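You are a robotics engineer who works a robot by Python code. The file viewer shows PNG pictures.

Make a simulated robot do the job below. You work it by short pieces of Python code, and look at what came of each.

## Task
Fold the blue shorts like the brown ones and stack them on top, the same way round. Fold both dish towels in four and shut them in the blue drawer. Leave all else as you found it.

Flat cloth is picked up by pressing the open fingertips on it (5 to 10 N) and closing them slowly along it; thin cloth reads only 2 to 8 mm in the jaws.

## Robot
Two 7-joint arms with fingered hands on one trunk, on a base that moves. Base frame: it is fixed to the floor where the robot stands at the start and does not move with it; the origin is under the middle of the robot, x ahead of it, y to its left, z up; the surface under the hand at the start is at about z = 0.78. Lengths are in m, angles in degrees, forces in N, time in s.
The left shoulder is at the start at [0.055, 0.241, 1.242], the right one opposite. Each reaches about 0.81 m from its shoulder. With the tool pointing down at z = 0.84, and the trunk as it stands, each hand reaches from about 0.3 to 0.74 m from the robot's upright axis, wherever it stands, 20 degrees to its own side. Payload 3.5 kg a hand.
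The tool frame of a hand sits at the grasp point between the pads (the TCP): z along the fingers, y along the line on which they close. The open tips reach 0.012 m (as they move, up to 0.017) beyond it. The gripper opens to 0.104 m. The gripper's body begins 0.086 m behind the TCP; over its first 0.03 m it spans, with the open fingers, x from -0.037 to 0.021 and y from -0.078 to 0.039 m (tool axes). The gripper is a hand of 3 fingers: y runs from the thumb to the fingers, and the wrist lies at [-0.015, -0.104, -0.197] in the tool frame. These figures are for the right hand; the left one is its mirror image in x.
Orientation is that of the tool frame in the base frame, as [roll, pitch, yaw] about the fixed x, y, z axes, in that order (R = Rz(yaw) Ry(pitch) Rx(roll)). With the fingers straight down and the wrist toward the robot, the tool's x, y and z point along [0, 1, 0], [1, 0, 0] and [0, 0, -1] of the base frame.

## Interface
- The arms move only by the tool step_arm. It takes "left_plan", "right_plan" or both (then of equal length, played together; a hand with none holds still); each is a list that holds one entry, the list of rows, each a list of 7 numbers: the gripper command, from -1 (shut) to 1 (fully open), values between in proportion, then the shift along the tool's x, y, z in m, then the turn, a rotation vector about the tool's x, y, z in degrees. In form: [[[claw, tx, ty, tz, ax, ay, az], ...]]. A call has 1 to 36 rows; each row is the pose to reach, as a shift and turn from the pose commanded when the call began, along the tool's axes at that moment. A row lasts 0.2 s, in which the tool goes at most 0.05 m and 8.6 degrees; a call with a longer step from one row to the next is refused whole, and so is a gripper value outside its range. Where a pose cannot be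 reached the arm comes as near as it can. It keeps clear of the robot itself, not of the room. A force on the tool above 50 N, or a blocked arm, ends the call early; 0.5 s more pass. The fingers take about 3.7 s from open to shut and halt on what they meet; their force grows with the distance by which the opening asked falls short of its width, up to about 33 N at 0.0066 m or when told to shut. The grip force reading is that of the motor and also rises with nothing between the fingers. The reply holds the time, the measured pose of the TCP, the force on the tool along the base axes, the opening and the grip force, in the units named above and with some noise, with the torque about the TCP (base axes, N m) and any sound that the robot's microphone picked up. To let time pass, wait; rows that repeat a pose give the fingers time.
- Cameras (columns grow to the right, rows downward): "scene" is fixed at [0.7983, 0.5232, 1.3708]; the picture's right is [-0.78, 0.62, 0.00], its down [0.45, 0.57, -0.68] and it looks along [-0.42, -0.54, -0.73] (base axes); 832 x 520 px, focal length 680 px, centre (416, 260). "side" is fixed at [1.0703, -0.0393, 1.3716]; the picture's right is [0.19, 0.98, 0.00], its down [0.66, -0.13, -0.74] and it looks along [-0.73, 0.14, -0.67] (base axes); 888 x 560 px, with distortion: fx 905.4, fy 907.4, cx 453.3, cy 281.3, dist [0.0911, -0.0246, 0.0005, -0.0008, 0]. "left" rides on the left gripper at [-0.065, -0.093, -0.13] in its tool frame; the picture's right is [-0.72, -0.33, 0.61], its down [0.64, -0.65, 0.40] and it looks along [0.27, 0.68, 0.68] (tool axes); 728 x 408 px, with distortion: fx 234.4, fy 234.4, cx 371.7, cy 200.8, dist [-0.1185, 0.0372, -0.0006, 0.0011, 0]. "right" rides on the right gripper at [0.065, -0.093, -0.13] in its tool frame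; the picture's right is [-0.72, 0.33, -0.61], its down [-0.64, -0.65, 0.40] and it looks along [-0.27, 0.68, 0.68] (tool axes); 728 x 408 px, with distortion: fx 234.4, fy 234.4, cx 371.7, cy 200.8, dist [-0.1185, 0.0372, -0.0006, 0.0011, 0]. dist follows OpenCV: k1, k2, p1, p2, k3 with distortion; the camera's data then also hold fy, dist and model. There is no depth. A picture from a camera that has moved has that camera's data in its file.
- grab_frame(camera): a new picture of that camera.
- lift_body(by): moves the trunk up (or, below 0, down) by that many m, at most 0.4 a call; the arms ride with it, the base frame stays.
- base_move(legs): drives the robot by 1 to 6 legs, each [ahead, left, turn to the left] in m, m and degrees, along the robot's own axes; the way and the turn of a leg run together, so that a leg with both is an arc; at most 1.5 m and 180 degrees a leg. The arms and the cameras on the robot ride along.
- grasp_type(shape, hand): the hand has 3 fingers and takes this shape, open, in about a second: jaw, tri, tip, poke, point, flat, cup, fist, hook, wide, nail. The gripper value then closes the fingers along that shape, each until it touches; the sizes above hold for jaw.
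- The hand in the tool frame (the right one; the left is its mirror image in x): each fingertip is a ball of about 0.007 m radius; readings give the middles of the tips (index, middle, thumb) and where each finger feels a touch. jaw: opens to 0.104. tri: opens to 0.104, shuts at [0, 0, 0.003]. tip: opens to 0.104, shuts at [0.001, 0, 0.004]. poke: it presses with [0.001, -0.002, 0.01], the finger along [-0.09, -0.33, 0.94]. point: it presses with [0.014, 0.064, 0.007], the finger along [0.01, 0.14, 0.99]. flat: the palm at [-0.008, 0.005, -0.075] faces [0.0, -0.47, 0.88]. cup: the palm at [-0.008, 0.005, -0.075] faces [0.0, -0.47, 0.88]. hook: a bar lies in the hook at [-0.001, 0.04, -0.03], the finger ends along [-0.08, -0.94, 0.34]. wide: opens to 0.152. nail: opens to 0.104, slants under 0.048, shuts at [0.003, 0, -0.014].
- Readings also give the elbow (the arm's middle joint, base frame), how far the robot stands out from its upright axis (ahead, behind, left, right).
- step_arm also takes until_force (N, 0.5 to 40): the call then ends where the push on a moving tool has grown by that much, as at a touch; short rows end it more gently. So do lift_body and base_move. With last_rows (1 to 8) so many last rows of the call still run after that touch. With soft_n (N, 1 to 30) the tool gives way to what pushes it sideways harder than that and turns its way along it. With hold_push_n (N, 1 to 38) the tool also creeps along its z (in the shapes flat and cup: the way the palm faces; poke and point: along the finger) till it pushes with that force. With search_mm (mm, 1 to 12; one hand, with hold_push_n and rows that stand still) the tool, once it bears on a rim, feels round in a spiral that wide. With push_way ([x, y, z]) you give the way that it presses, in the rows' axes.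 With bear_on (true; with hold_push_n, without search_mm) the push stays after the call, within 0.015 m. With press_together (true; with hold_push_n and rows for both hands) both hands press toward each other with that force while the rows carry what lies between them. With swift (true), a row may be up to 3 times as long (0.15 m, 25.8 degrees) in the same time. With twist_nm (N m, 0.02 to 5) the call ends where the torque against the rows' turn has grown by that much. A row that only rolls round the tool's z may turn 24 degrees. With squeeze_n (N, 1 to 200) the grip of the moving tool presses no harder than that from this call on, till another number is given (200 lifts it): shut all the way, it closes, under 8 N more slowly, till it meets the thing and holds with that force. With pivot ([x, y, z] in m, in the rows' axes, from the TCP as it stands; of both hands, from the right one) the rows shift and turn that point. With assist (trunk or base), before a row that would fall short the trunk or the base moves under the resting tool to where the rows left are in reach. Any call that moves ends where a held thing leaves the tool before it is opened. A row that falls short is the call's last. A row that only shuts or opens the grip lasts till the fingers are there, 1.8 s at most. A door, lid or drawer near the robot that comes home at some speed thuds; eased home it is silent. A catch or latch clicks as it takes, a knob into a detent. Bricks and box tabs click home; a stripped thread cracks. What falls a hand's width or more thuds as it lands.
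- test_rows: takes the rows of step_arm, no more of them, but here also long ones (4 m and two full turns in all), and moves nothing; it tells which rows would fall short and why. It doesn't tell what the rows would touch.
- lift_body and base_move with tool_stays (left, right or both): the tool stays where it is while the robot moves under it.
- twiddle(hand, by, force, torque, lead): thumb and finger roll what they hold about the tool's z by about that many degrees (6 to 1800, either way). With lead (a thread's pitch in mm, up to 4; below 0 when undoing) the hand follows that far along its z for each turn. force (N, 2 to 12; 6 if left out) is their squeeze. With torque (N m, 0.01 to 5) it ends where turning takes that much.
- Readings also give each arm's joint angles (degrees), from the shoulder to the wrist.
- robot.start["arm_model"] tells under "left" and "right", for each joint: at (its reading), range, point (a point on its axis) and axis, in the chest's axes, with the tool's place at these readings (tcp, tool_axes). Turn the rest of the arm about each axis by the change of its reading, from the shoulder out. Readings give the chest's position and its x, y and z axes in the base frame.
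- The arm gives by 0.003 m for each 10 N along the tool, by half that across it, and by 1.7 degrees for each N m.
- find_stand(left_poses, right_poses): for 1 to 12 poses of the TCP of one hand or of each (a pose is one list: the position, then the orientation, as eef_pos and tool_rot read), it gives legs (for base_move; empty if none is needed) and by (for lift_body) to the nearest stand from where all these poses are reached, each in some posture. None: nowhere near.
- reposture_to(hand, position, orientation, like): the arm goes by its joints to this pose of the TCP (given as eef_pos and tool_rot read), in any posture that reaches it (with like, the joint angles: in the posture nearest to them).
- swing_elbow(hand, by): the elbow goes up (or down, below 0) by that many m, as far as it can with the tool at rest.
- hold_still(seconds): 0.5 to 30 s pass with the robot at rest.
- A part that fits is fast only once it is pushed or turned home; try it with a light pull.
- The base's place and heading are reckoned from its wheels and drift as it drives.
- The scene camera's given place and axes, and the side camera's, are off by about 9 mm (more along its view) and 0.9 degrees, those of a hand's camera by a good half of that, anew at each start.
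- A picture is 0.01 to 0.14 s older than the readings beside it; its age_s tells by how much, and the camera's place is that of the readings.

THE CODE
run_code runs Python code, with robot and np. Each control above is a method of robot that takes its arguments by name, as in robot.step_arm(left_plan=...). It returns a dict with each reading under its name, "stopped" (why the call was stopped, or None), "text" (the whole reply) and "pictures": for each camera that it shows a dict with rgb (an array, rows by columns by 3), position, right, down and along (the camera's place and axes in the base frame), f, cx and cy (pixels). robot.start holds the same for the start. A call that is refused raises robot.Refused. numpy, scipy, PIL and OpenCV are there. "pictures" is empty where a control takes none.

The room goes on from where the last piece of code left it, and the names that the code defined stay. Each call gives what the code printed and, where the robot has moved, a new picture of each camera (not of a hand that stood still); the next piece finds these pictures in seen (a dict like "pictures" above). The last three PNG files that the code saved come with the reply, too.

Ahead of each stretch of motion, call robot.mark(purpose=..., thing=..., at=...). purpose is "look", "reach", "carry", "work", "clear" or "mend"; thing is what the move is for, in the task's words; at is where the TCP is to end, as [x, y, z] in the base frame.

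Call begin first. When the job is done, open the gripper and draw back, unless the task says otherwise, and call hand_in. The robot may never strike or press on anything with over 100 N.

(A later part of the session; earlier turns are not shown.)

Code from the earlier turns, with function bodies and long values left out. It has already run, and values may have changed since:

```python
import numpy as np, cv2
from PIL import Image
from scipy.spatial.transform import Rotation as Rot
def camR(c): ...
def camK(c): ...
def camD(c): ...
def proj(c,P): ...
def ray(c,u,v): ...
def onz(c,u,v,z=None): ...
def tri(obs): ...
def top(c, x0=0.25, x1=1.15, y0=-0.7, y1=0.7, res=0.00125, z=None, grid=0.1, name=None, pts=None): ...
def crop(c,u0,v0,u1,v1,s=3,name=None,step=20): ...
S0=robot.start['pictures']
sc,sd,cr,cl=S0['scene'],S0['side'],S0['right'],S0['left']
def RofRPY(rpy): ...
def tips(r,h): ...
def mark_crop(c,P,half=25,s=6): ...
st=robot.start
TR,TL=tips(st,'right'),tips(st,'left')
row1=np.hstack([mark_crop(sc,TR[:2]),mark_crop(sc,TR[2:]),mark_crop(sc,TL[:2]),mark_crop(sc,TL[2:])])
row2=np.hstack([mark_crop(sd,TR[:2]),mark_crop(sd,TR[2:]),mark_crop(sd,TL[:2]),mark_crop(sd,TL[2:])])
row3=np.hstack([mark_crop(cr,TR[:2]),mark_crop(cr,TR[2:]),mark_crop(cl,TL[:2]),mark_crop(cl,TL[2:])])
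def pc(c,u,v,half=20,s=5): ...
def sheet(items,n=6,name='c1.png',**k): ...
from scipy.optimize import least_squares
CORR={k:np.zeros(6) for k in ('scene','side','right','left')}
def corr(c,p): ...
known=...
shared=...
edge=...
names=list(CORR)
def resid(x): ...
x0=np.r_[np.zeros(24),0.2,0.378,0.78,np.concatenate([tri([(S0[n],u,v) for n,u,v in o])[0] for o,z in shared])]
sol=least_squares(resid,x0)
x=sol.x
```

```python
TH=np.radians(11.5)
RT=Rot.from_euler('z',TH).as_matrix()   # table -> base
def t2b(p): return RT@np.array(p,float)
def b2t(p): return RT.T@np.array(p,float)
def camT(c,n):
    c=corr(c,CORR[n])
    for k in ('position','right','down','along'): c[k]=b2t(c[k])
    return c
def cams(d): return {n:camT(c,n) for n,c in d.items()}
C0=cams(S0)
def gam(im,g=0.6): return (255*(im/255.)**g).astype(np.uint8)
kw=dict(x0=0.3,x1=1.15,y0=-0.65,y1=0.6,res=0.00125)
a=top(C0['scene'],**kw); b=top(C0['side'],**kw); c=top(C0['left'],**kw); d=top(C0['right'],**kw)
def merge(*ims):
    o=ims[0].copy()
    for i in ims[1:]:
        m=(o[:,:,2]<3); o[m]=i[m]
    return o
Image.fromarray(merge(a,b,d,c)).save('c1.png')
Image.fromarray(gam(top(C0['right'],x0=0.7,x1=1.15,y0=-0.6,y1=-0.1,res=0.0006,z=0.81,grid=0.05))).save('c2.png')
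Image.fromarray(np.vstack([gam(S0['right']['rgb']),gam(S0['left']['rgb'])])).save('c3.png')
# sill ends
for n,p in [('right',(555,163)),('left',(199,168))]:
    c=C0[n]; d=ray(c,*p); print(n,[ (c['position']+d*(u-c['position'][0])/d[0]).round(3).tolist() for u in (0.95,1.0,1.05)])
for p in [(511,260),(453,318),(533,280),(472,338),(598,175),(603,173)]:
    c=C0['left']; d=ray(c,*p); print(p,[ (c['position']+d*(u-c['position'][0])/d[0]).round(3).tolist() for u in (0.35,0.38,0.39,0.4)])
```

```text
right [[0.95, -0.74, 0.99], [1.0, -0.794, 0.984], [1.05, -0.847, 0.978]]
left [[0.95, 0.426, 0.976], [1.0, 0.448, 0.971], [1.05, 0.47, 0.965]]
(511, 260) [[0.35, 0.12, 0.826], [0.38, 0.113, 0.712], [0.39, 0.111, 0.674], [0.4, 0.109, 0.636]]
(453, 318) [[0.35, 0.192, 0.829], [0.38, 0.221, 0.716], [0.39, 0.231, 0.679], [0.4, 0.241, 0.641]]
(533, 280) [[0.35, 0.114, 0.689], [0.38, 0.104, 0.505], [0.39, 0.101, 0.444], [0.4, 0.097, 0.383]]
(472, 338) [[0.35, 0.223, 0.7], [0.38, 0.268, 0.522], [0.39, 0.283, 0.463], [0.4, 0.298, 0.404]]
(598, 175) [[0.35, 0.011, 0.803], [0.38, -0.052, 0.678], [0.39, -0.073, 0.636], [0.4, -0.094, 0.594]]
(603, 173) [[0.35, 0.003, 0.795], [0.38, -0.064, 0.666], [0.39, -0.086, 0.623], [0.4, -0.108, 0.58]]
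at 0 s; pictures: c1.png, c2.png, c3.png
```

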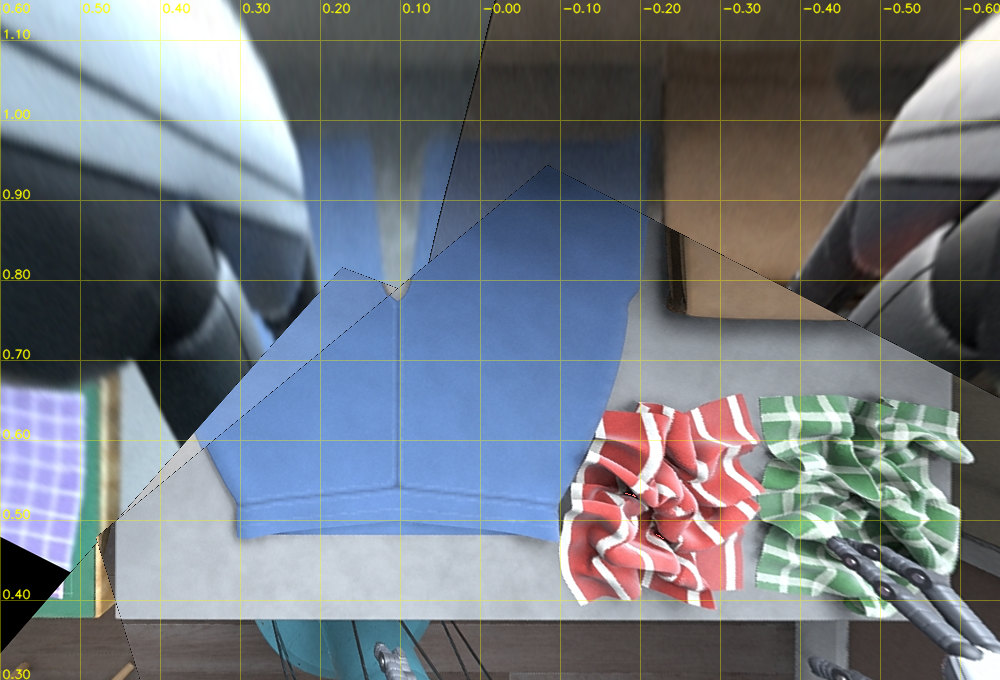

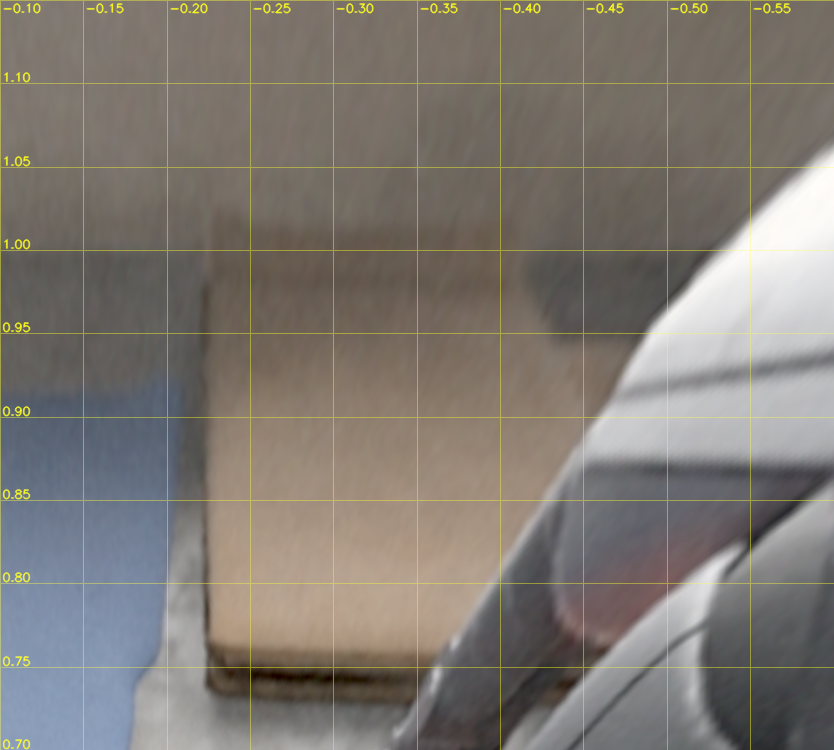

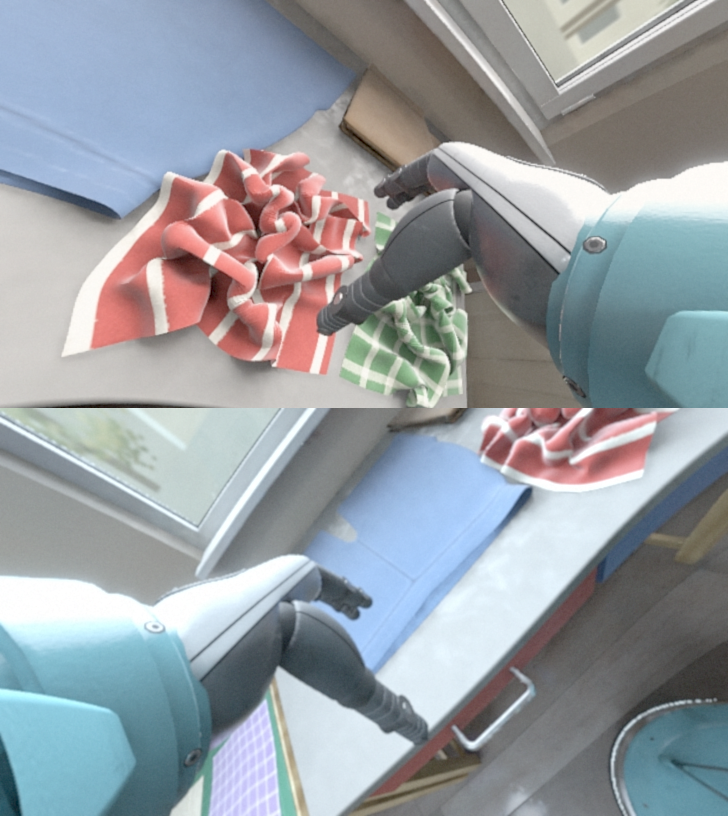

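```python
AM=robot.start['arm_model']
def rodr(a,t):
    K=np.array([[0,-a[2],a[1]],[a[2],0,-a[0]],[-a[1],a[0],0]]); return np.eye(3)+np.sin(t)*K+(1-np.cos(t))*K@K
ARM={}
for h in ('left','right'):
    m=AM[h]; ax=np.array(m['axis']); ax/=np.linalg.norm(ax,axis=1)[:,None]
    ARM[h]=dict(at=np.array(m['at']),ax=ax,pt=np.array(m['point']),tcp=np.array(m['tcp']),R=Rot.from_matrix(np.array(m['tool_axes']).T).as_matrix(),rng=np.array(m['range']))
def fk(h,q):
    m=ARM[h]; R=np.eye(3); t=np.zeros(3); pts=[];axs=[]
    for i in range(7):
        pts.append(R@m['pt'][i]+t); axs.append(R@m['ax'][i])
        Ri=rodr(m['ax'][i],np.radians(q[i]-m['at'][i]))
        t=t+R@(m['pt'][i]-Ri@m['pt'][i]); R=R@Ri
    return R@m['tcp']+t,R@m['R'],np.array(pts),np.array(axs)
def chest(bu,bv,hd,lift=0,tilt=5.66):
    Rz=Rot.from_euler('z',hd,degrees=True).as_matrix()
    return np.array([bu,bv,0])+Rz@np.array([0.0355,0,1.2443+lift]),Rz@Rot.from_euler('y',tilt,degrees=True).as_matrix()
def ori(psi,lean=0,az=None):
    p=np.radians(psi); R=np.array([[-np.sin(p),np.cos(p),0],[np.cos(p),np.sin(p),0],[0,0,-1]]).T
    if lean:
        a=np.radians(psi if az is None else az)
        R=rodr(np.array([np.sin(a),-np.cos(a),0]),np.radians(lean))@R
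    return R
def ik(h,ch,P,R,q0=None,iters=80):
    cp,cR=ch; Pc=cR.T@(np.array(P)-cp); Rc=cR.T@R; m=ARM[h]
    q=np.array(q0 if q0 is not None else ARM['right']['at'],float); lo,hi=m['rng'].T
    for it in range(iters):
        p,Rr,pts,axs=fk(h,q)
        e=np.r_[Pc-p,0.3*Rot.from_matrix(Rc@Rr.T).as_rotvec()]
        if np.linalg.norm(e)<2e-4: break
        J=np.vstack([np.cross(axs,p-pts).T,0.3*axs.T])
        if np.linalg.norm(e)>0.08: e=e*0.08/np.linalg.norm(e)
        act=np.ones(7,bool)
        for k in range(3):
            Ja=J*act; dq=np.degrees(Ja.T@np.linalg.solve(Ja@Ja.T+2e-4*np.eye(6),e))
            bad=((q+dq<lo)|(q+dq>hi))&act&((q<=lo+1e-6)|(q>=hi-1e-6))
            if not bad.any(): break
            act&=~bad
        q=np.clip(q+dq,lo,hi)
    p,Rr,pts,axs=fk(h,q)
    err=np.linalg.norm(np.r_[Pc-p,0.3*Rot.from_matrix(Rc@Rr.T).as_rotvec()])
    W=pts@cR.T+cp
    return dict(q=q,err=err,sh=W[1],el=W[3],wr=W[5],tcp=cR@p+cp)
def show(s): return 'err %.3f q %s el %s wr %s'%(s['err'],s['q'].round(0).astype(int).tolist(),s['el'].round(2).tolist(),s['wr'].round(2).tolist())
def segd(a,b,c,d):
    t=np.linspace(0,1,15)[:,None]; return np.linalg.norm((a+(b-a)*t)[:,None]-(c+(d-c)*t)[None],axis=2).min()
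def armd(s,t):
    k=['sh','el','wr','tcp']
    return min(segd(s[k[i]],s[k[i+1]],t[k[j]],t[k[j+1]]) for i in range(3) for j in range(3))
print(ori(0,30).round(2))
for hd in (20,30,40):
  for lift in (-0.15,):
    for bv0,bv1 in ((0.25,-0.08),(0.32,0.0)):
        print('hd',hd,lift,bv0,bv1)
        for bv,A,B in ((bv0,(0.515,0.285,0.79),(0.935,0.40,0.79)),(bv1,(0.515,-0.08,0.81),(0.935,-0.19,0.81))):
            ch=chest(0.14,bv,hd,lift)
            l=ik('left',ch,A,ori(-80)); r=ik('right',ch,B,ori(70,20,-20))
            print('  L',show(l)); print('  R',show(r),'d %.2f'%armd(l,r))
# pelvis and rods
print(tri([(C0['scene'],488,232),(C0['side'],245,293)]))
for p in [(240,32),(350,38),(440,28),(478,0)]:
    c=C0['side']; d=ray(c,*p); print(p,[(c['position']+d*(u-c['position'][0])/d[0]).round(3).tolist() for u in (0,0.1,0.15)])
for p in [(497,0),(505,22),(560,55),(620,78)]:
    c=C0['scene']; d=ray(c,*p); print(p,[(c['position']+d*(u-c['position'][2])/d[2]).round(3).tolist() for u in (0.85,0.9,0.95)])
```

```text
[[ 0.    0.87  0.5 ]
 [ 1.    0.    0.  ]
 [ 0.    0.5  -0.87]]
hd 20 -0.15 0.25 -0.08
  L err 0.000 q [71, 12, -81, 97, 79, -61, -21] el [0.36, 0.62, 0.97] wr [0.51, 0.39, 0.99]
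  R err 0.130 q [81, -8, -80, 2, 109, -42, -70] el [0.52, 0.21, 1.02] wr [0.77, 0.32, 0.95] d 0.16
  L err 0.000 q [72, 6, -80, 95, 77, -63, -17] el [0.37, 0.27, 0.98] wr [0.51, 0.03, 1.01]
  R err 0.000 q [82, 25, -64, 17, 97, -52, -78] el [0.57, -0.29, 1.04] wr [0.85, -0.27, 1.0] d 0.30
hd 20 -0.15 0.32 0.0
  L err 0.000 q [71, 1, -83, 90, 74, -61, -15] el [0.38, 0.64, 0.97] wr [0.51, 0.39, 0.99]
  R err 0.217 q [85, -9, -73, 2, 112, -46, -86] el [0.52, 0.28, 1.05] wr [0.77, 0.4, 0.99] d 0.11
  L err 0.000 q [72, -7, -82, 85, 73, -63, -12] el [0.39, 0.27, 0.98] wr [0.51, 0.03, 1.01]
  R err 0.002 q [83, 31, -62, 11, 102, -57, -90] el [0.57, -0.24, 1.04] wr [0.85, -0.27, 1.0] d 0.25
hd 30 -0.15 0.25 -0.08
  L err 0.000 q [72, -1, -82, 85, 83, -62, -31] el [0.32, 0.6, 0.97] wr [0.51, 0.39, 0.99]
  R err 0.047 q [85, 21, -98, 33, 102, -34, -39] el [0.6, 0.14, 1.03] wr [0.81, 0.3, 0.96] d 0.24
  L err 0.000 q [73, -6, -82, 84, 82, -64, -26] el [0.34, 0.24, 0.98] wr [0.51, 0.03, 1.01]
  R err 0.000 q [72, 53, -64, 51, 93, -49, -59] el [0.59, -0.36, 1.02] wr [0.85, -0.27, 1.0] d 0.33
hd 30 -0.15 0.32 0.0
  L err 0.000 q [71, -12, -84, 79, 79, -61, -26] el [0.34, 0.61, 0.97] wr [0.51, 0.39, 0.99]
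  R err 0.000 q [80, 20, -65, 21, 83, -44, -56] el [0.59, 0.21, 1.03] wr [0.85, 0.32, 0.98] d 0.19
  L err 0.000 q [72, -19, -83, 74, 77, -63, -23] el [0.35, 0.25, 0.98] wr [0.51, 0.03, 1.01]
  R err 0.000 q [70, 59, -62, 46, 103, -51, -72] el [0.57, -0.31, 1.03] wr [0.85, -0.27, 1.0] d 0.27
hd 40 -0.15 0.25 -0.08
  L err 0.000 q [72, -13, -84, 73, 88, -65, -41] el [0.29, 0.56, 0.98] wr [0.51, 0.39, 0.99]
  R err 0.000 q [76, 33, -66, 37, 74, -44, -37] el [0.62, 0.16, 1.02] wr [0.85, 0.32, 0.98] d 0.24
  L err 0.000 q [73, -18, -83, 72, 86, -65, -36] el [0.3, 0.21, 0.99] wr [0.51, 0.03, 1.01]
  R err 0.000 q [62, 73, -62, 64, 100, -43, -55] el [0.6, -0.38, 1.04] wr [0.85, -0.27, 1.0] d 0.31
hd 40 -0.15 0.32 0.0
  L err 0.002 q [75, -23, -90, 67, 89, -58, -36] el [0.31, 0.59, 1.0] wr [0.51, 0.39, 0.99]
  R err 0.000 q [72, 47, -67, 53, 76, -44, -35] el [0.63, 0.15, 1.01] wr [0.85, 0.32, 0.98] d 0.23
  L err 0.078 q [95, -23, -107, 72, 108, -37, -24] el [0.32, 0.28, 1.08] wr [0.5, 0.08, 1.0]
  R err 0.000 q [58, 79, -62, 59, 115, -44, -72] el [0.58, -0.33, 1.05] wr [0.85, -0.27, 1.0] d 0.30
(array([ 0.06260785, -0.15296861,  0.46297875]), [0.02862212703702022, 0.028622127037020363])
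(240, 32) [[0.0, -0.1, 0.849], [0.1, -0.115, 0.899], [0.15, -0.122, 0.924]]
(350, 38) [[0.0, 0.033, 0.817], [0.1, 0.006, 0.87], [0.15, -0.008, 0.897]]
(440, 28) [[0.0, 0.155, 0.808], [0.1, 0.116, 0.863], [0.15, 0.096, 0.89]]
(478, 0) [[0.0, 0.209, 0.837], [0.1, 0.164, 0.889], [0.15, 0.142, 0.914]]
(497, 0) [[-0.015, -0.229, 0.85], [0.072, -0.172, 0.9], [0.159, -0.115, 0.95]]
(505, 22) [[0.038, -0.176, 0.85], [0.119, -0.124, 0.9], [0.201, -0.073, 0.95]]
(560, 55) [[0.069, -0.057, 0.85], [0.148, -0.017, 0.9], [0.227, 0.024, 0.95]]
(620, 78) [[0.07, 0.041, 0.85], [0.149, 0.072, 0.9], [0.228, 0.103, 0.95]]
at 0 s; pictures: none, as the robot has not moved
```

```python
from scipy.interpolate import PchipInterpolator
from scipy.spatial.transform import RotationSpline, Slerp
LAST=dict(robot.start)
GR={'left':1.0,'right':1.0}
OFF=np.zeros(3)   # odometry correction: true table coords = told + OFF
def upd(r):
    global LAST
    LAST={**LAST,**r}; return r
def pose(h):
    return b2t(LAST[h+'_eef_pos'])+OFF, RT.T@RofRPY(LAST[h+'_tool_rot'])
def basep():
    x,y,a=LAST['robot x, y, heading']; p=b2t([x,y,0])+OFF; return p[0],p[1],a-11.5
def chestnow():
    return b2t(LAST['chest position'])+OFF, RT.T@np.array(LAST['chest axes']).T
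def desc(R):
    z=R[:,2]; lean=np.degrees(np.arccos(np.clip(-z[2],-1,1))); az=np.degrees(np.arctan2(z[1],z[0]))
    a=np.radians(az); R0=rodr(np.array([np.sin(a),-np.cos(a),0]),-np.radians(lean))@R
    return round(np.degrees(np.arctan2(R0[1,1],R0[0,1])),1),round(lean,1),round(az)
def rep(r=None):
    if r is not None:
        print('stopped:',r.get('stopped'),'| clock',r.get('clock'))
        keys=[k for k in r if k not in robot.start]
        for k in keys: print(' ',k,':',r[k])
        for ln in r['text'].split('\n'):
            if ln.split(':')[0] not in r and ln.strip(): print('  T>',ln)
    for h in ('left','right'):
        p,R=pose(h)
        print(' ',h,p.round(4).tolist(),desc(R),'w',LAST[h+'_width'],'g',LAST[h+'_grip_force'],'F',b2t(LAST[h+'_contact_force']).round(1).tolist(),'el',(b2t(LAST[h+'_elbow'])+OFF).round(2).tolist(),'q',np.round(LAST[h+'_joint angles']).astype(int).tolist())
    print('  base',np.round(basep(),3).tolist(),'chest',chestnow()[0].round(3).tolist(),'tilt %.1f'%np.degrees(np.arcsin(-LAST['chest axes'][0][2])),LAST['trunk travel left (down, up)'])
def traj(spec,vmax=0.035,wmax=6.5,n=None,ease=True):
    # spec: {hand:[(P,R,g),...]} same number of waypoints; None keeps the value before
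    W={}
    for h,w in spec.items():
        p,R=pose(h); L=[(p,R,GR[h])]
        for P,Rr,g in w: L.append((L[-1][0] if P is None else np.array(P,float),L[-1][1] if Rr is None else Rr,L[-1][2] if g is None else g))
        W[h]=L
    m=len(next(iter(W.values())))
    dt=[max(max(np.linalg.norm(L[i+1][0]-L[i][0])/vmax,np.degrees(Rot.from_matrix(L[i+1][1]@L[i][1].T).magnitude())/wmax,abs(L[i+1][2]-L[i][2])/0.12,0.3) for L in W.values()) for i in range(m-1)]
    T=np.r_[0,np.cumsum(dt)]
    N=n or max(2,int(np.ceil(T[-1]*(1.12 if ease else 1)))+(1 if ease else 0))
    while True:
        s=np.arange(1,N+1)/N
        if ease:
            a=min(0.3,2.5/N); s=np.where(s<a,s*s/(2*a),np.where(s>1-a,1-a-(1-s)**2/(2*a),s-a/2))/(1-a)
        tt=np.clip(s*T[-1],0,T[-1]); out={}; ok=True
        for h,L in W.items():
            P=PchipInterpolator(T,np.array([l[0] for l in L]))(tt)
            Rs=Slerp(T,Rot.from_matrix(np.array([l[1] for l in L])))(tt).as_matrix()
            G=np.interp(tt,T,[l[2] for l in L])
            PP=np.vstack([L[0][0],P]); RR=Rot.from_matrix(np.concatenate([L[0][1][None],Rs]))
            if np.linalg.norm(np.diff(PP,axis=0),axis=1).max()>0.048 or np.degrees((RR[1:]*RR[:-1].inv()).magnitude()).max()>8.3: ok=False
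            out[h]=list(zip(P,Rs,G))
        if ok: return out
        N+=1
def rows(h,tr):
    p,R=pose(h)
    return [[[float(np.clip(g,-1,1))]+(R.T@(P-p)).tolist()+Rot.from_matrix(R.T@Rr).as_rotvec(degrees=True).tolist() for P,Rr,g in tr]]
def test(tr):
    r=robot.test_rows(**{h+'_plan':rows(h,t[:36]) for h,t in tr.items()}); print(len(next(iter(tr.values()))),'rows:',r['text']); return r
def play(tr,quiet=False,**k):
    N=len(next(iter(tr.values()))); nb=int(np.ceil(N/36)); ed=np.linspace(0,N,nb+1).round().astype(int)
    for a,b in zip(ed[:-1],ed[1:]):
        r=upd(robot.step_arm(**{h+'_plan':rows(h,t[a:b]) for h,t in tr.items()},**k))
        for h,t in tr.items(): GR[h]=float(t[b-1][2])
        if r['stopped']: break
    if not quiet: rep(r)
    return r
def mark(purpose,thing,P): robot.mark(purpose=purpose,thing=thing,at=t2b(np.array(P)-OFF).round(3).tolist())
def leg_to(u,v,hd,frm=None):
    bu,bv,bh=frm or basep(); d=np.array([u-bu,v-bv]); th=np.radians(hd-bh); a=np.radians(bh)
    d=np.array([np.cos(a)*d[0]+np.sin(a)*d[1],-np.sin(a)*d[0]+np.cos(a)*d[1]])
    return d,np.degrees(th)
def arc_leg(u,v,hd,frm=None):
    d,t=leg_to(u,v,hd,frm); th=np.radians(t)
    if abs(th)>1e-3:
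        M=np.array([[np.sin(th),np.cos(th)-1],[1-np.cos(th),np.sin(th)]])/th; d=np.linalg.solve(M,d)
    return [float(d[0]),float(d[1]),float(t)]
def camsnow(d=None):
    o={}
    for n,c in (d or seen).items():
        c=camT(c,n)
        if n in('left','right'): c['position']=c['position']+OFF
        o[n]=c
    return o
def grab(n):
    r=robot.grab_frame(camera=n); return camsnow(r['pictures'])[n]
def gw(w): return float(np.clip(2*w/0.104-1,-1,1))
def ride(P,R,frm,to,dz=0):
    # pose of a hand that rides from base pose frm to base pose to
    Rz=Rot.from_euler('z',to[2]-frm[2],degrees=True).as_matrix()
    return Rz@(np.array(P)-[frm[0],frm[1],0])+[to[0],to[1],dz],Rz@R
rep()
c=C0['right']
for p in [(555,163),(540,133),(547,118),(500,90),(490,95),(450,32),(432,32)]:
    d=ray(c,*p); print(p,'dv/du %.3f dz/du %.3f'%(d[1]/d[0],d[2]/d[0]))
print(c['position'])
for hd,bv0,bv1,lift in ((35,0.27,-0.1,-0.12),(40,0.27,-0.1,-0.12),(35,0.30,-0.08,-0.15)):
    print(hd,bv0,bv1,lift)
    for bv,A,B,pa,pb in ((bv0,(0.515,0.285,0.79),(0.935,0.40,0.79),-85,80),(bv1,(0.515,-0.08,0.81),(0.935,-0.19,0.81),-90,90)):
        ch=chest(0.125,bv,hd,lift)
        l=ik('left',ch,A,ori(pa)); r=ik('right',ch,B,ori(pb,22,pb-90))
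        print('  L',show(l)); print('  R',show(r),'d %.2f'%armd(l,r))
```

```text
left [0.3976, 0.1785, 0.9145] (np.float64(-11.5), np.float64(0.0), 168) w 0.1035 g 0.1 F [0.0, 0.0, 0.0] el [0.11, 0.37, 0.97] q [-5, 28, -5, 144, 15, -91, 25]
  right [0.505, -0.2583, 0.9169] (np.float64(-11.5), np.float64(0.1), -102) w 0.1035 g 0.0 F [0.0, 0.0, 0.0] el [0.19, -0.44, 1.09] q [59, 34, -65, 101, 29, -78, 59]
  base [-0.0, 0.002, -11.6] chest [0.035, -0.007, 1.244] tilt 5.7 [-0.338, 0.416]
(555, 163) dv/du -1.072 dz/du -0.120
(540, 133) dv/du -0.848 dz/du -0.097
(547, 118) dv/du -0.793 dz/du -0.043
(500, 90) dv/du -0.543 dz/du -0.120
(490, 95) dv/du -0.534 dz/du -0.161
(450, 32) dv/du -0.231 dz/du -0.126
(432, 32) dv/du -0.184 dz/du -0.169
[ 0.42366777 -0.1756392   1.05285709]
35 0.27 -0.1 -0.12
  L err 0.000 q [70, -14, -85, 66, 89, -63, -48] el [0.3, 0.56, 1.0] wr [0.52, 0.39, 0.99]
  R err 0.035 q [79, 16, -73, 3, 110, -43, -83] el [0.58, 0.23, 1.05] wr [0.83, 0.3, 0.97] d 0.18
  L err 0.000 q [72, -15, -83, 65, 93, -67, -53] el [0.31, 0.19, 1.01] wr [0.53, 0.02, 1.01]
  R err 0.000 q [74, 46, -63, 21, 114, -60, -104] el [0.6, -0.3, 1.05] wr [0.87, -0.29, 1.0] d 0.31
40 0.27 -0.1 -0.12
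  L err 0.000 q [70, -21, -86, 58, 91, -64, -53] el [0.29, 0.54, 1.01] wr [0.52, 0.39, 0.99]
  R err 0.002 q [78, 25, -65, 11, 98, -43, -78] el [0.6, 0.22, 1.05] wr [0.86, 0.31, 0.98] d 0.20
  L err 0.000 q [72, -22, -83, 56, 94, -69, -59] el [0.29, 0.17, 1.02] wr [0.53, 0.02, 1.01]
  R err 0.000 q [67, 60, -63, 37, 118, -56, -98] el [0.6, -0.34, 1.05] wr [0.87, -0.29, 1.0] d 0.32
35 0.3 -0.08 -0.15
  L err 0.000 q [72, -18, -83, 66, 88, -65, -43] el [0.31, 0.58, 0.98] wr [0.52, 0.39, 0.99]
  R err 0.004 q [81, 22, -64, 11, 96, -46, -78] el [0.59, 0.22, 1.03] wr [0.85, 0.31, 0.98] d 0.18
  L err 0.000 q [74, -17, -81, 65, 92, -69, -49] el [0.31, 0.2, 1.0] wr [0.53, 0.02, 1.01]
  R err 0.000 q [75, 52, -62, 28, 111, -63, -99] el [0.6, -0.31, 1.03] wr [0.88, -0.29, 1.0] d 0.30
at 0 s; pictures: none, as the robot has not moved
```

```python
ST1=(0.125,0.29,38.0); LIFT=-0.14
preL=((0.515,0.285,0.90),ori(-85)); preR=((0.865,0.37,0.92),ori(75,20,-15))
b0=basep()
pl,Rl=ride(*preL,ST1,b0,-LIFT); pr,Rr=ride(*preR,ST1,b0,-LIFT)
print(pl,desc(Rl),pr,desc(Rr))
tr=traj({'left':[(pl,Rl,gw(0.07))],'right':[(pr,Rr,gw(0.07))]})
r=test(tr)
```

```text
[ 0.24861205 -0.29843511  1.04      ] (np.float64(-134.6), np.float64(0.0), 0) [ 0.54018477 -0.50988333  1.06      ] (np.float64(25.4), np.float64(20.0), -65)
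23 rows: left hand would fall short: row 2, 3, 4, 5, 6, 7 (row 2: joint 4 at its end (1 is at the shoulder); short by 0.009 m and 2.0 degrees; another posture of the arm reaches the last pose; with assist the robot looks for a place from which the rows are in reach)
left fingertips at the last pose, as now bent (base frame): [[0.267, -0.288, 1.037], [0.28, -0.298, 1.036], [0.335, -0.193, 1.038]]
right fingertips at the last pose, as now bent (base frame): [[0.675, -0.353, 1.055], [0.685, -0.366, 1.06], [0.584, -0.428, 1.058]]
at 0 s; pictures: scene, side
```

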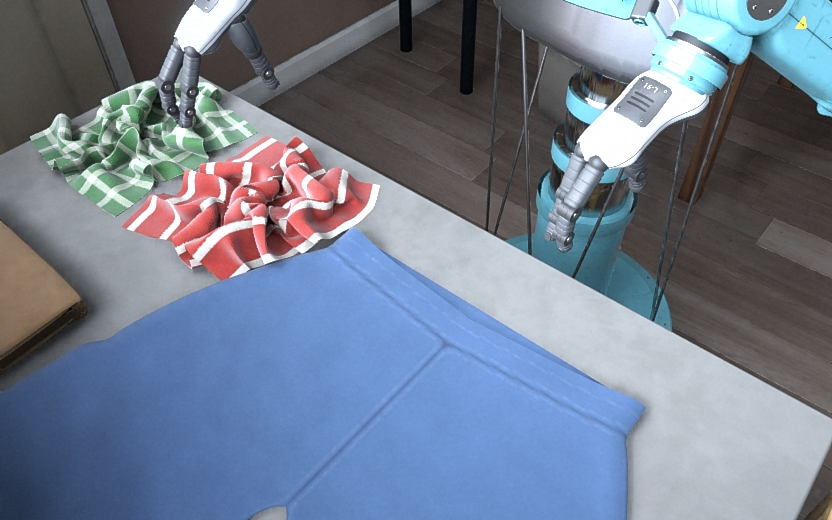

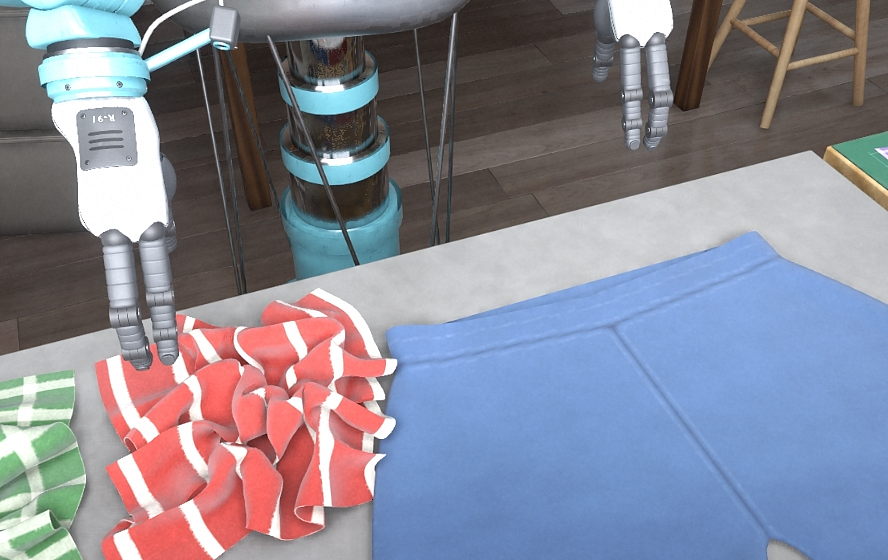

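```python
pR0,RR0=pose('right')
tr=traj({'left':[((0.41,-0.04,0.985),ori(-62),gw(0.085)),(pl,Rl,gw(0.07))],'right':[((0.53,-0.39,0.99),ori(7,10,-65),gw(0.085)),(pr,Rr,gw(0.07))]})
r=test(tr)
if 'short' not in r['text']:
    mark('reach','blue shorts',preR[0])
    r=play(tr); print(r['left_fingertips'],r['right_fingertips'])
```

```text
23 rows: every row is in reach
left fingertips at the last pose, as now bent (base frame): [[0.267, -0.288, 1.037], [0.28, -0.298, 1.036], [0.335, -0.193, 1.038]]
right fingertips at the last pose, as now bent (base frame): [[0.675, -0.353, 1.055], [0.685, -0.366, 1.06], [0.584, -0.428, 1.058]]
stopped: None | clock 5.0
  left joints allow a turn about the tool's z of : [10.0, -80.0]
  right joints allow a turn about the tool's z of : [140.0, -50.0]
  left [0.2481, -0.2988, 1.0399] (np.float64(-134.5), np.float64(0.1), 135) w 0.0723 g 0.1 F [-0.4, 0.2, 0.2] el [0.34, 0.04, 1.2] q [86, -20, -80, 68, 100, -69, -39]
  right [0.5403, -0.5095, 1.0597] (np.float64(25.4), np.float64(20.0), -65) w 0.0705 g 0.1 F [0.9, -0.5, -0.4] el [0.15, -0.51, 1.19] q [77, 54, -57, 77, 71, -62, -25]
  base [-0.0, 0.002, -11.6] chest [0.035, -0.007, 1.244] tilt 5.7 [-0.338, 0.416]
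[[-0.006, 0.0423, 0.0039], [0.0112, 0.0426, 0.0037], [-0.0001, -0.0422, 0.0034]] [[0.006, 0.0421, 0.0047], [-0.0103, 0.0414, 0.0036], [-0.0005, -0.0421, 0.0033]]
at 5 s; pictures: scene, right, left, side
```

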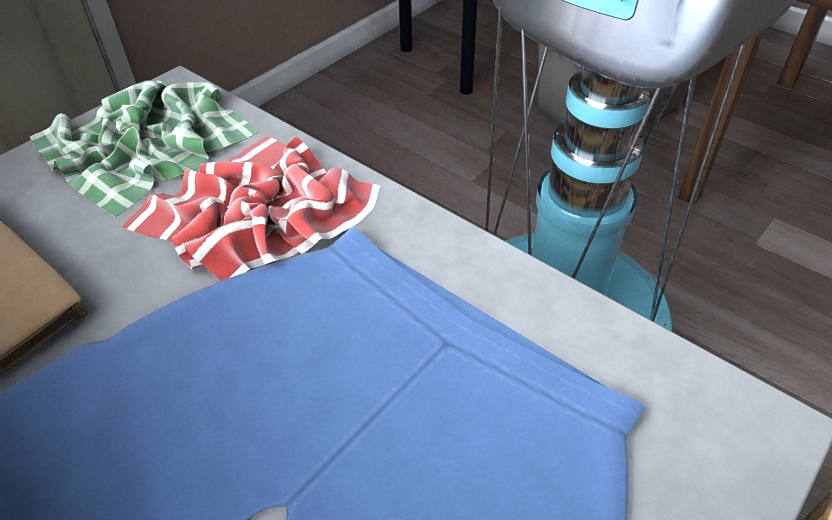

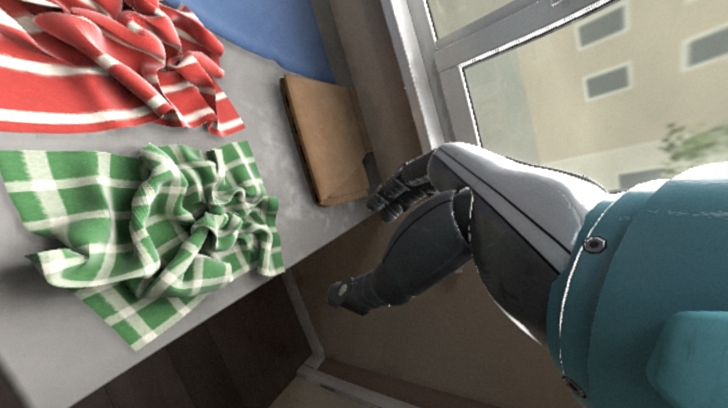

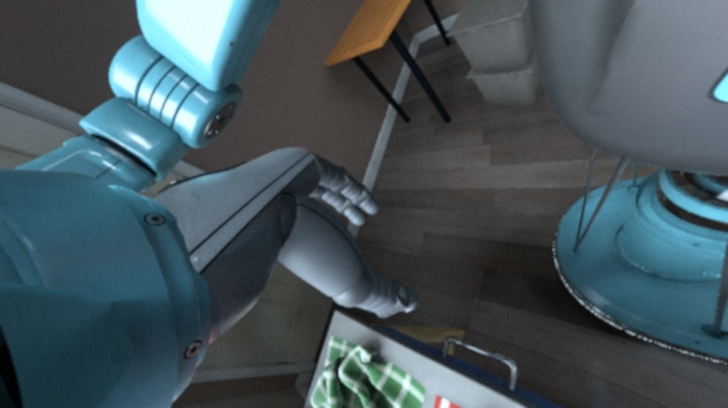

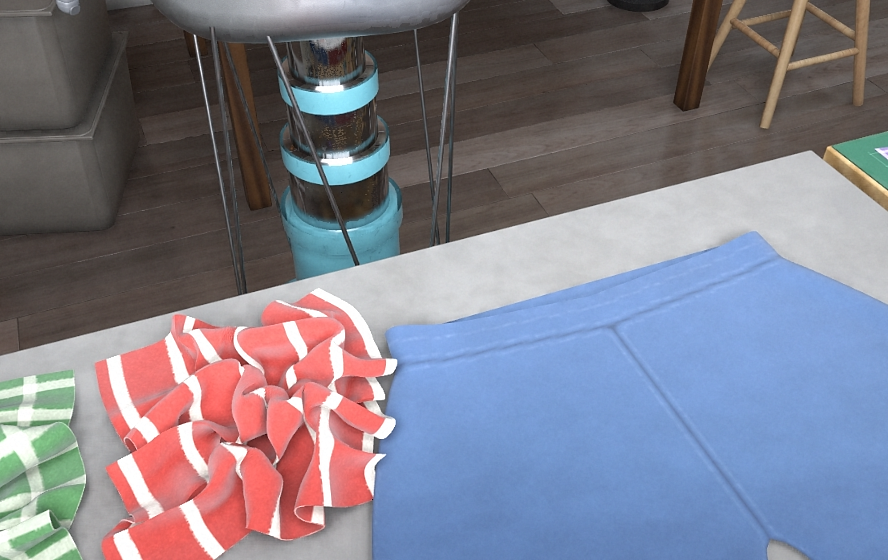

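```python
C1=camsnow()
Image.fromarray(gam(top(C1['right'],x0=0.65,x1=1.15,y0=-0.65,y1=-0.1,res=0.0006,z=0.805,grid=0.05))).save('c1.png')
Image.fromarray(gam(crop(C1['right'],260,0,480,230,s=4))).save('c2.png')
Image.fromarray(gam(crop(C1['left'],300,280,600,408,s=4))).save('c3.png')
def vview(c,az,el,f=400,W=900,H=600):
    a,e=np.radians([az,el]); al=np.array([np.cos(a)*np.cos(e),np.sin(a)*np.cos(e),np.sin(e)]); rt=np.array([np.sin(a),-np.cos(a),0]); dn=np.cross(al,rt)
    U,V=np.meshgrid(np.arange(W)-W/2,np.arange(H)-H/2)
    D=al+U.ravel()[:,None]/f*rt+V.ravel()[:,None]/f*dn
    uv=proj(c,c['position']+D).astype(np.float32)
    return dict(rgb=cv2.remap(c['rgb'],uv[:,0].reshape(H,W),uv[:,1].reshape(H,W),cv2.INTER_CUBIC),position=c['position'],right=rt,down=dn,along=al,f=f,cx=W/2,cy=H/2)
print(C1['right']['position'],C1['left']['position'])
```

```text
[ 0.40691625 -0.45409042  1.16529972] [ 0.26856597 -0.18567626  1.17526401]
at 5 s; pictures: c1.png, c2.png, c3.png
```

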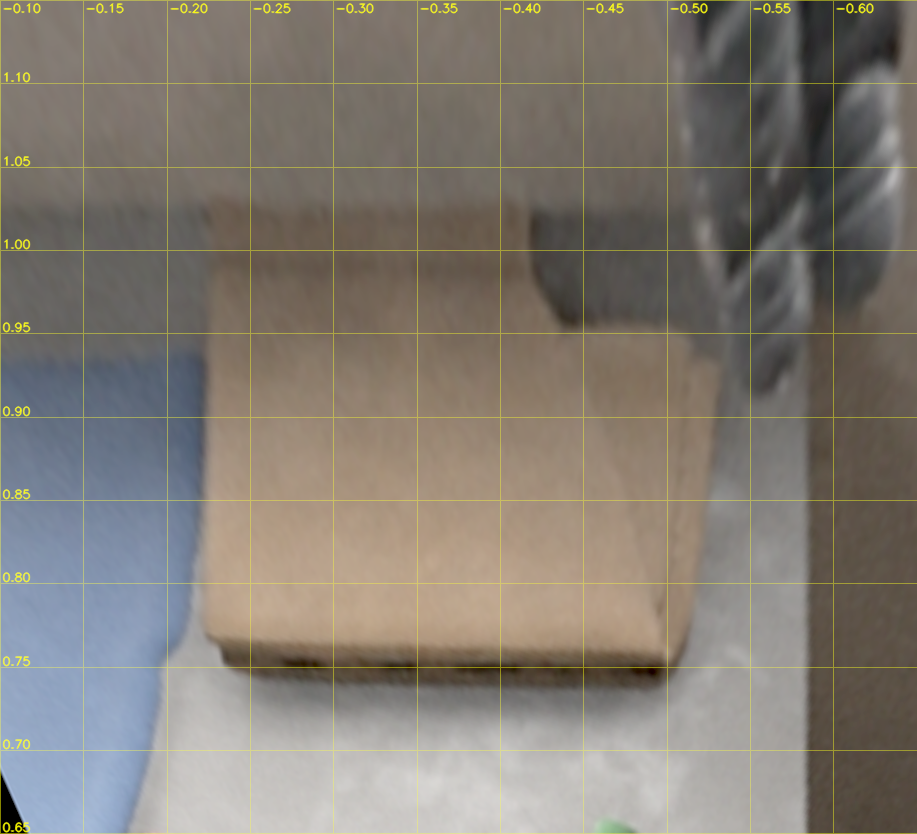

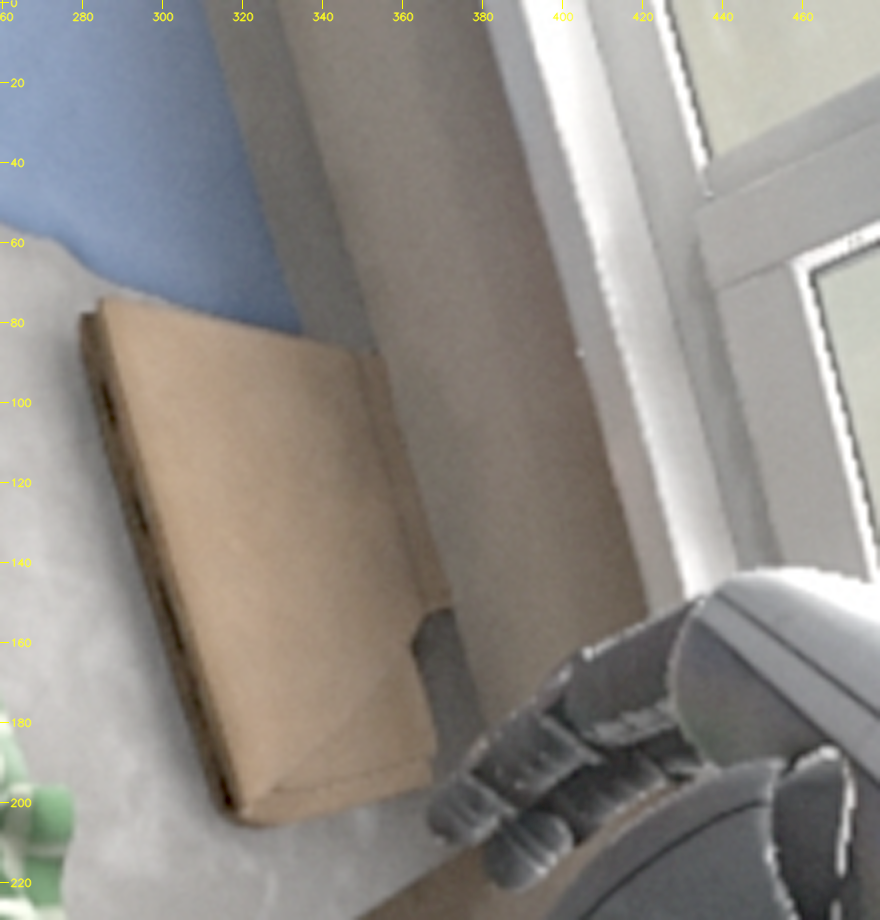

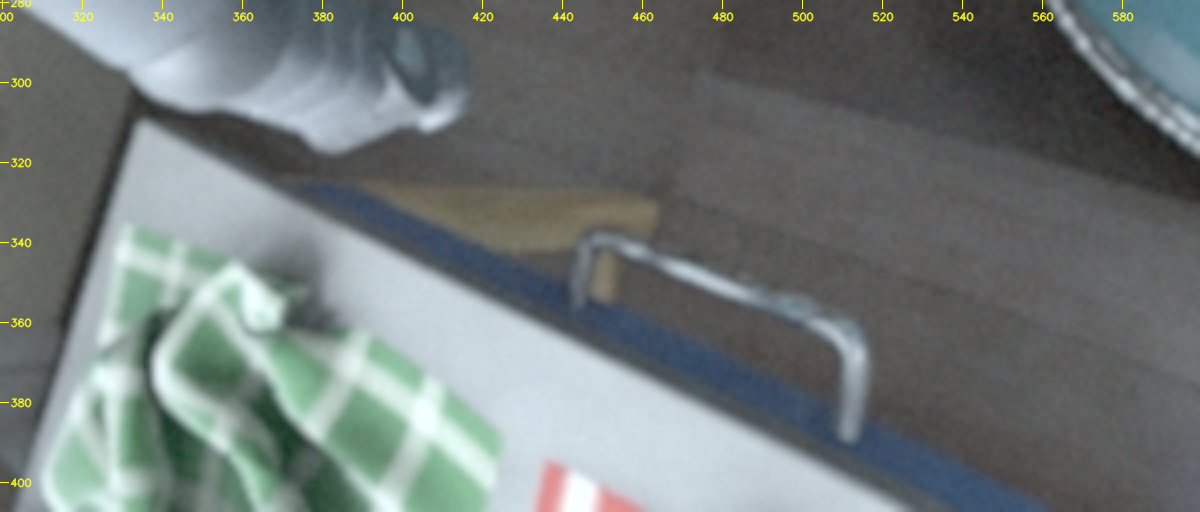

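```python
def slope(c,pts): return np.mean([ray(c,*p)[2]/ray(c,*p)[0] for p in pts])
def lineuz(c1,p1,c2,p2):
    s1,s2=slope(c1,p1),slope(c2,p2); a,b=c1['position'],c2['position']
    u=(b[2]-a[2]+s1*a[0]-s2*b[0])/(s1-s2); return round(u,3),round(a[2]+s1*(u-a[0]),3)
print('sill bottom',lineuz(C0['right'],[(490,95),(432,32)],C1['right'],[(381,2),(422,150)]))
print('sill top',lineuz(C0['right'],[(500,90),(449,32)],C1['right'],[(390,2),(431,145)]))
print('sill/wall',lineuz(C0['right'],[(540,133),(466,32)],C1['right'],[(406,2),(444,140)]))
c=C1['left']
for p in [(444,356),(512,389),(447,339),(513,364),(480,351)]:
    d=ray(c,*p); print(p,[(c['position']+d*(z-c['position'][2])/d[2]).round(3).tolist() for z in (0.68,0.70,0.72)])
# hip outline: distance of silhouette rays from the upright axis
for n,pts in [('left',[(530,0),(540,75),(560,120),(600,148),(660,167),(727,174)]),('side',[(152,0),(170,20),(215,38),(455,22),(478,0)]),('scene',[(497,0),(505,22),(690,78),(750,40),(790,5)])]:
    c=C1[n]
    for p in pts:
        d=ray(c,*p); o=c['position']; t=-(o[:2]@d[:2])/(d[:2]@d[:2]); q=o+t*d; print(n,p,q.round(3),'r %.3f'%np.hypot(*q[:2]))
print(robot.start['stands out'],LAST['stands out'])
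Image.fromarray(gam(vview(C1['left'],150,-35,f=250)['rgb'])).save('c1.png')
```

```text
sill bottom (np.float64(1.029), np.float64(0.953))
sill top (np.float64(1.032), np.float64(0.977))
sill/wall (np.float64(1.157), np.float64(0.985))
(444, 356) [[0.377, -0.367, 0.68], [0.373, -0.36, 0.7], [0.368, -0.353, 0.72]]
(512, 389) [[0.38, -0.249, 0.68], [0.375, -0.246, 0.7], [0.371, -0.244, 0.72]]
(447, 339) [[0.346, -0.369, 0.68], [0.342, -0.361, 0.7], [0.339, -0.354, 0.72]]
(513, 364) [[0.344, -0.252, 0.68], [0.341, -0.249, 0.7], [0.338, -0.246, 0.72]]
(480, 351) [[0.344, -0.306, 0.68], [0.341, -0.301, 0.7], [0.338, -0.296, 0.72]]
left (530, 0) [ 0.023 -0.212  1.041] r 0.213
left (540, 75) [ 0.023 -0.213  0.961] r 0.214
left (560, 120) [ 0.01  -0.199  0.866] r 0.199
left (600, 148) [-0.019 -0.15   0.747] r 0.151
left (660, 167) [-0.028 -0.073  0.658] r 0.079
left (727, 174) [-0.013 -0.023  0.649] r 0.026
side (152, 0) [-0.011 -0.189  0.898] r 0.190
side (170, 20) [-0.012 -0.175  0.871] r 0.175
side (215, 38) [-0.015 -0.129  0.839] r 0.130
side (455, 22) [0.062 0.151 0.846] r 0.163
side (478, 0) [0.078 0.174 0.877] r 0.191
scene (497, 0) [ 0.1   -0.153  0.916] r 0.183
scene (505, 22) [ 0.09  -0.143  0.882] r 0.169
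scene (690, 78) [-0.03   0.106  0.826] r 0.110
scene (750, 40) [-0.035  0.165  0.904] r 0.169
scene (790, 5) [-0.036  0.195  0.962] r 0.199
[0.62, 0.24, 0.45, 0.46] [0.69, 0.24, 0.31, 0.54]
at 5 s; pictures: c1.png
```

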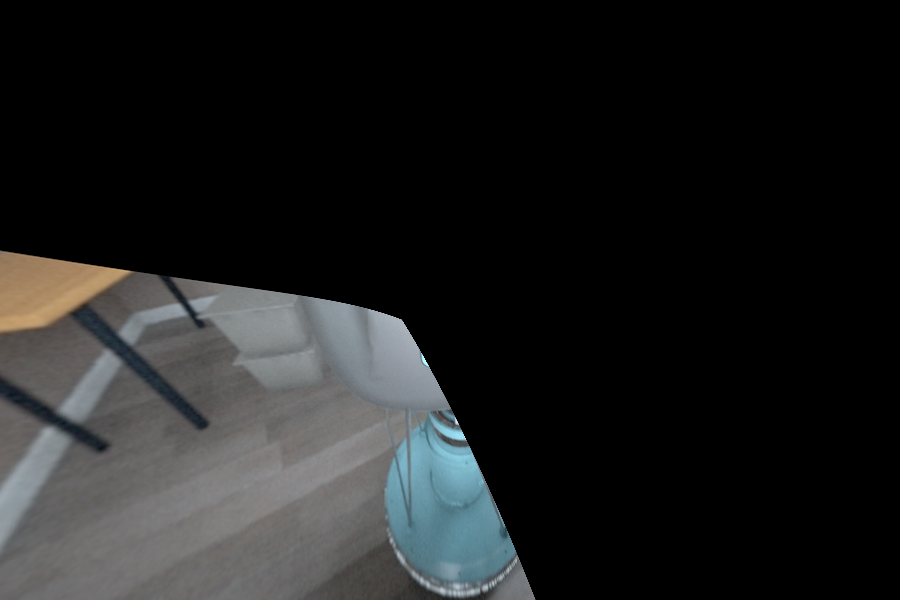

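```python
ST1=(0.125,0.29,38.0)
leg=arc_leg(*ST1); print(leg)
mark('reach','blue shorts',preR[0])
r=upd(robot.base_move(legs=[leg])); rep(r)
if not r['stopped']:
    C2=dict(left=grab('left'),right=grab('right'))
    r=upd(robot.lift_body(by=-0.14)); rep(r)
```

```text
[0.19384099589100112, 0.25999991871948114, 49.6]
stopped: None | clock 8.1
  left [0.5121, 0.2914, 1.04] (np.float64(-84.1), np.float64(0.1), -84) w 0.0723 g 0.1 F [-0.2, 0.5, 0.1] el [0.31, 0.58, 1.2] q [86, -20, -80, 68, 100, -69, -39]
  right [0.8612, 0.3808, 1.06] (np.float64(75.6), np.float64(20.0), -14) w 0.0708 g 0.0 F [0.9, 0.3, -0.1] el [0.61, 0.08, 1.19] q [77, 54, -57, 77, 71, -62, -25]
  base [0.123, 0.29, 38.7] chest [0.152, 0.313, 1.244] tilt 5.7 [-0.338, 0.416]
stopped: None | clock 10.4
  left [0.5116, 0.2914, 0.9007] (np.float64(-84.0), np.float64(0.2), -84) w 0.0723 g 0.1 F [-0.6, -0.7, 0.6] el [0.33, 0.58, 1.0] q [78, -23, -67, 78, 77, -83, -30]
  right [0.8606, 0.3807, 0.9217] (np.float64(75.6), np.float64(20.2), -14) w 0.0708 g 0.0 F [0.8, 0.3, -0.2] el [0.63, 0.08, 1.01] q [66, 55, -32, 91, 62, -73, -23]
  base [0.122, 0.291, 38.7] chest [0.186, 0.342, 1.104] tilt 12.9 [-0.198, 0.556]
at 10 s; pictures: scene, right, left, side
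```

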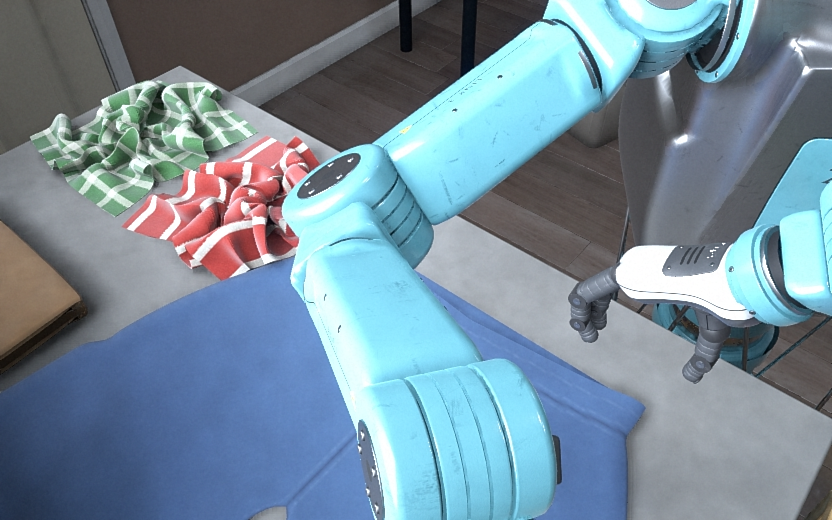

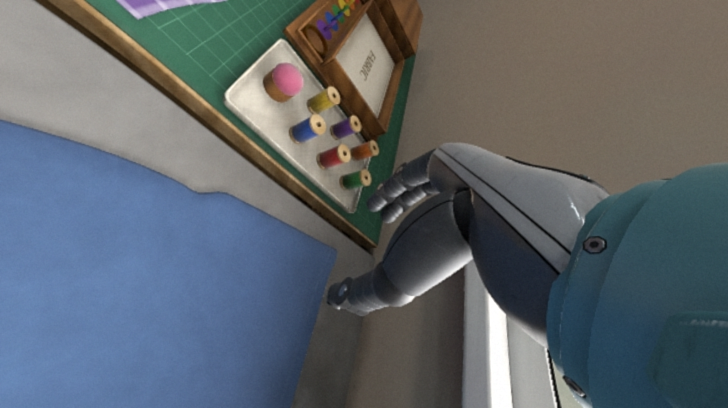

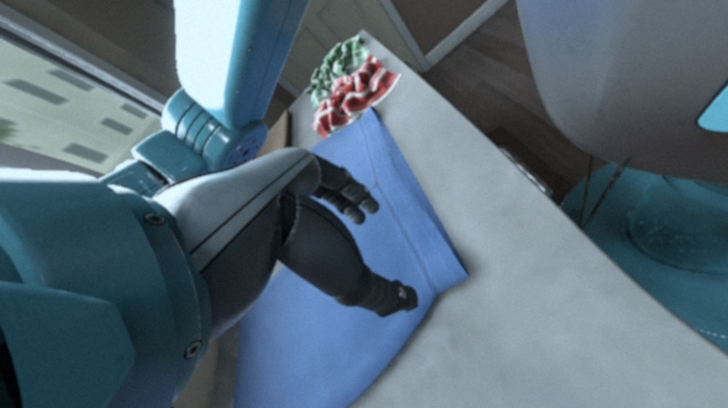

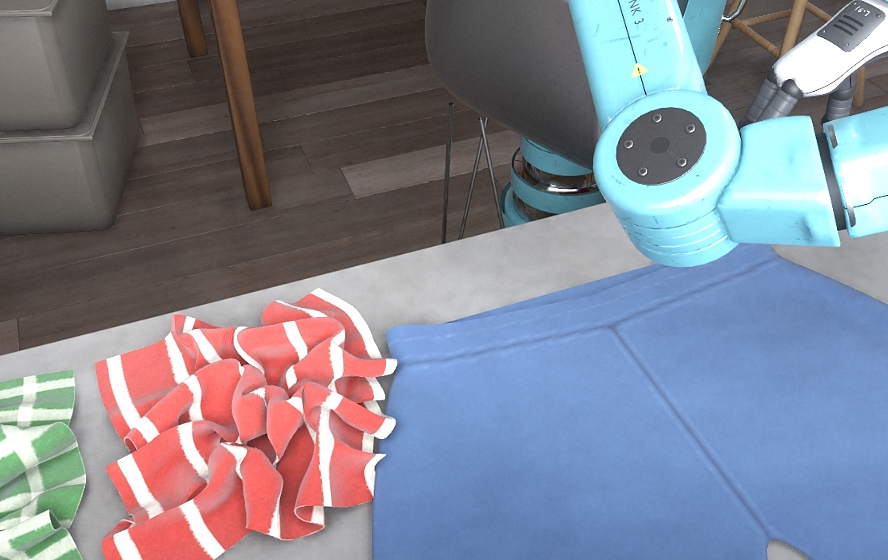

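```python
C3=camsnow()
kw=dict(x0=0.35,x1=1.12,y0=0.0,y1=0.55,res=0.0011,grid=0.05)
Image.fromarray(gam(np.hstack([top(C3['right'],z=0.782,**kw),top(C2['right'],z=0.782,**kw)]))).save('c1.png')
kw=dict(x0=0.35,x1=0.8,y0=-0.15,y1=0.5,res=0.0011,grid=0.05)
Image.fromarray(gam(np.hstack([top(C3['left'],z=0.782,**kw),top(C2['left'],z=0.782,**kw)]))).save('c2.png')
Image.fromarray(np.hstack([mark_crop(C3['scene'],tips(LAST,'left')[:2]@RT,half=30),mark_crop(C3['scene'],tips(LAST,'left')[2:]@RT,half=30)])).save('c3.png')
```

```text
at 10 s; pictures: c1.png, c2.png, c3.png
```

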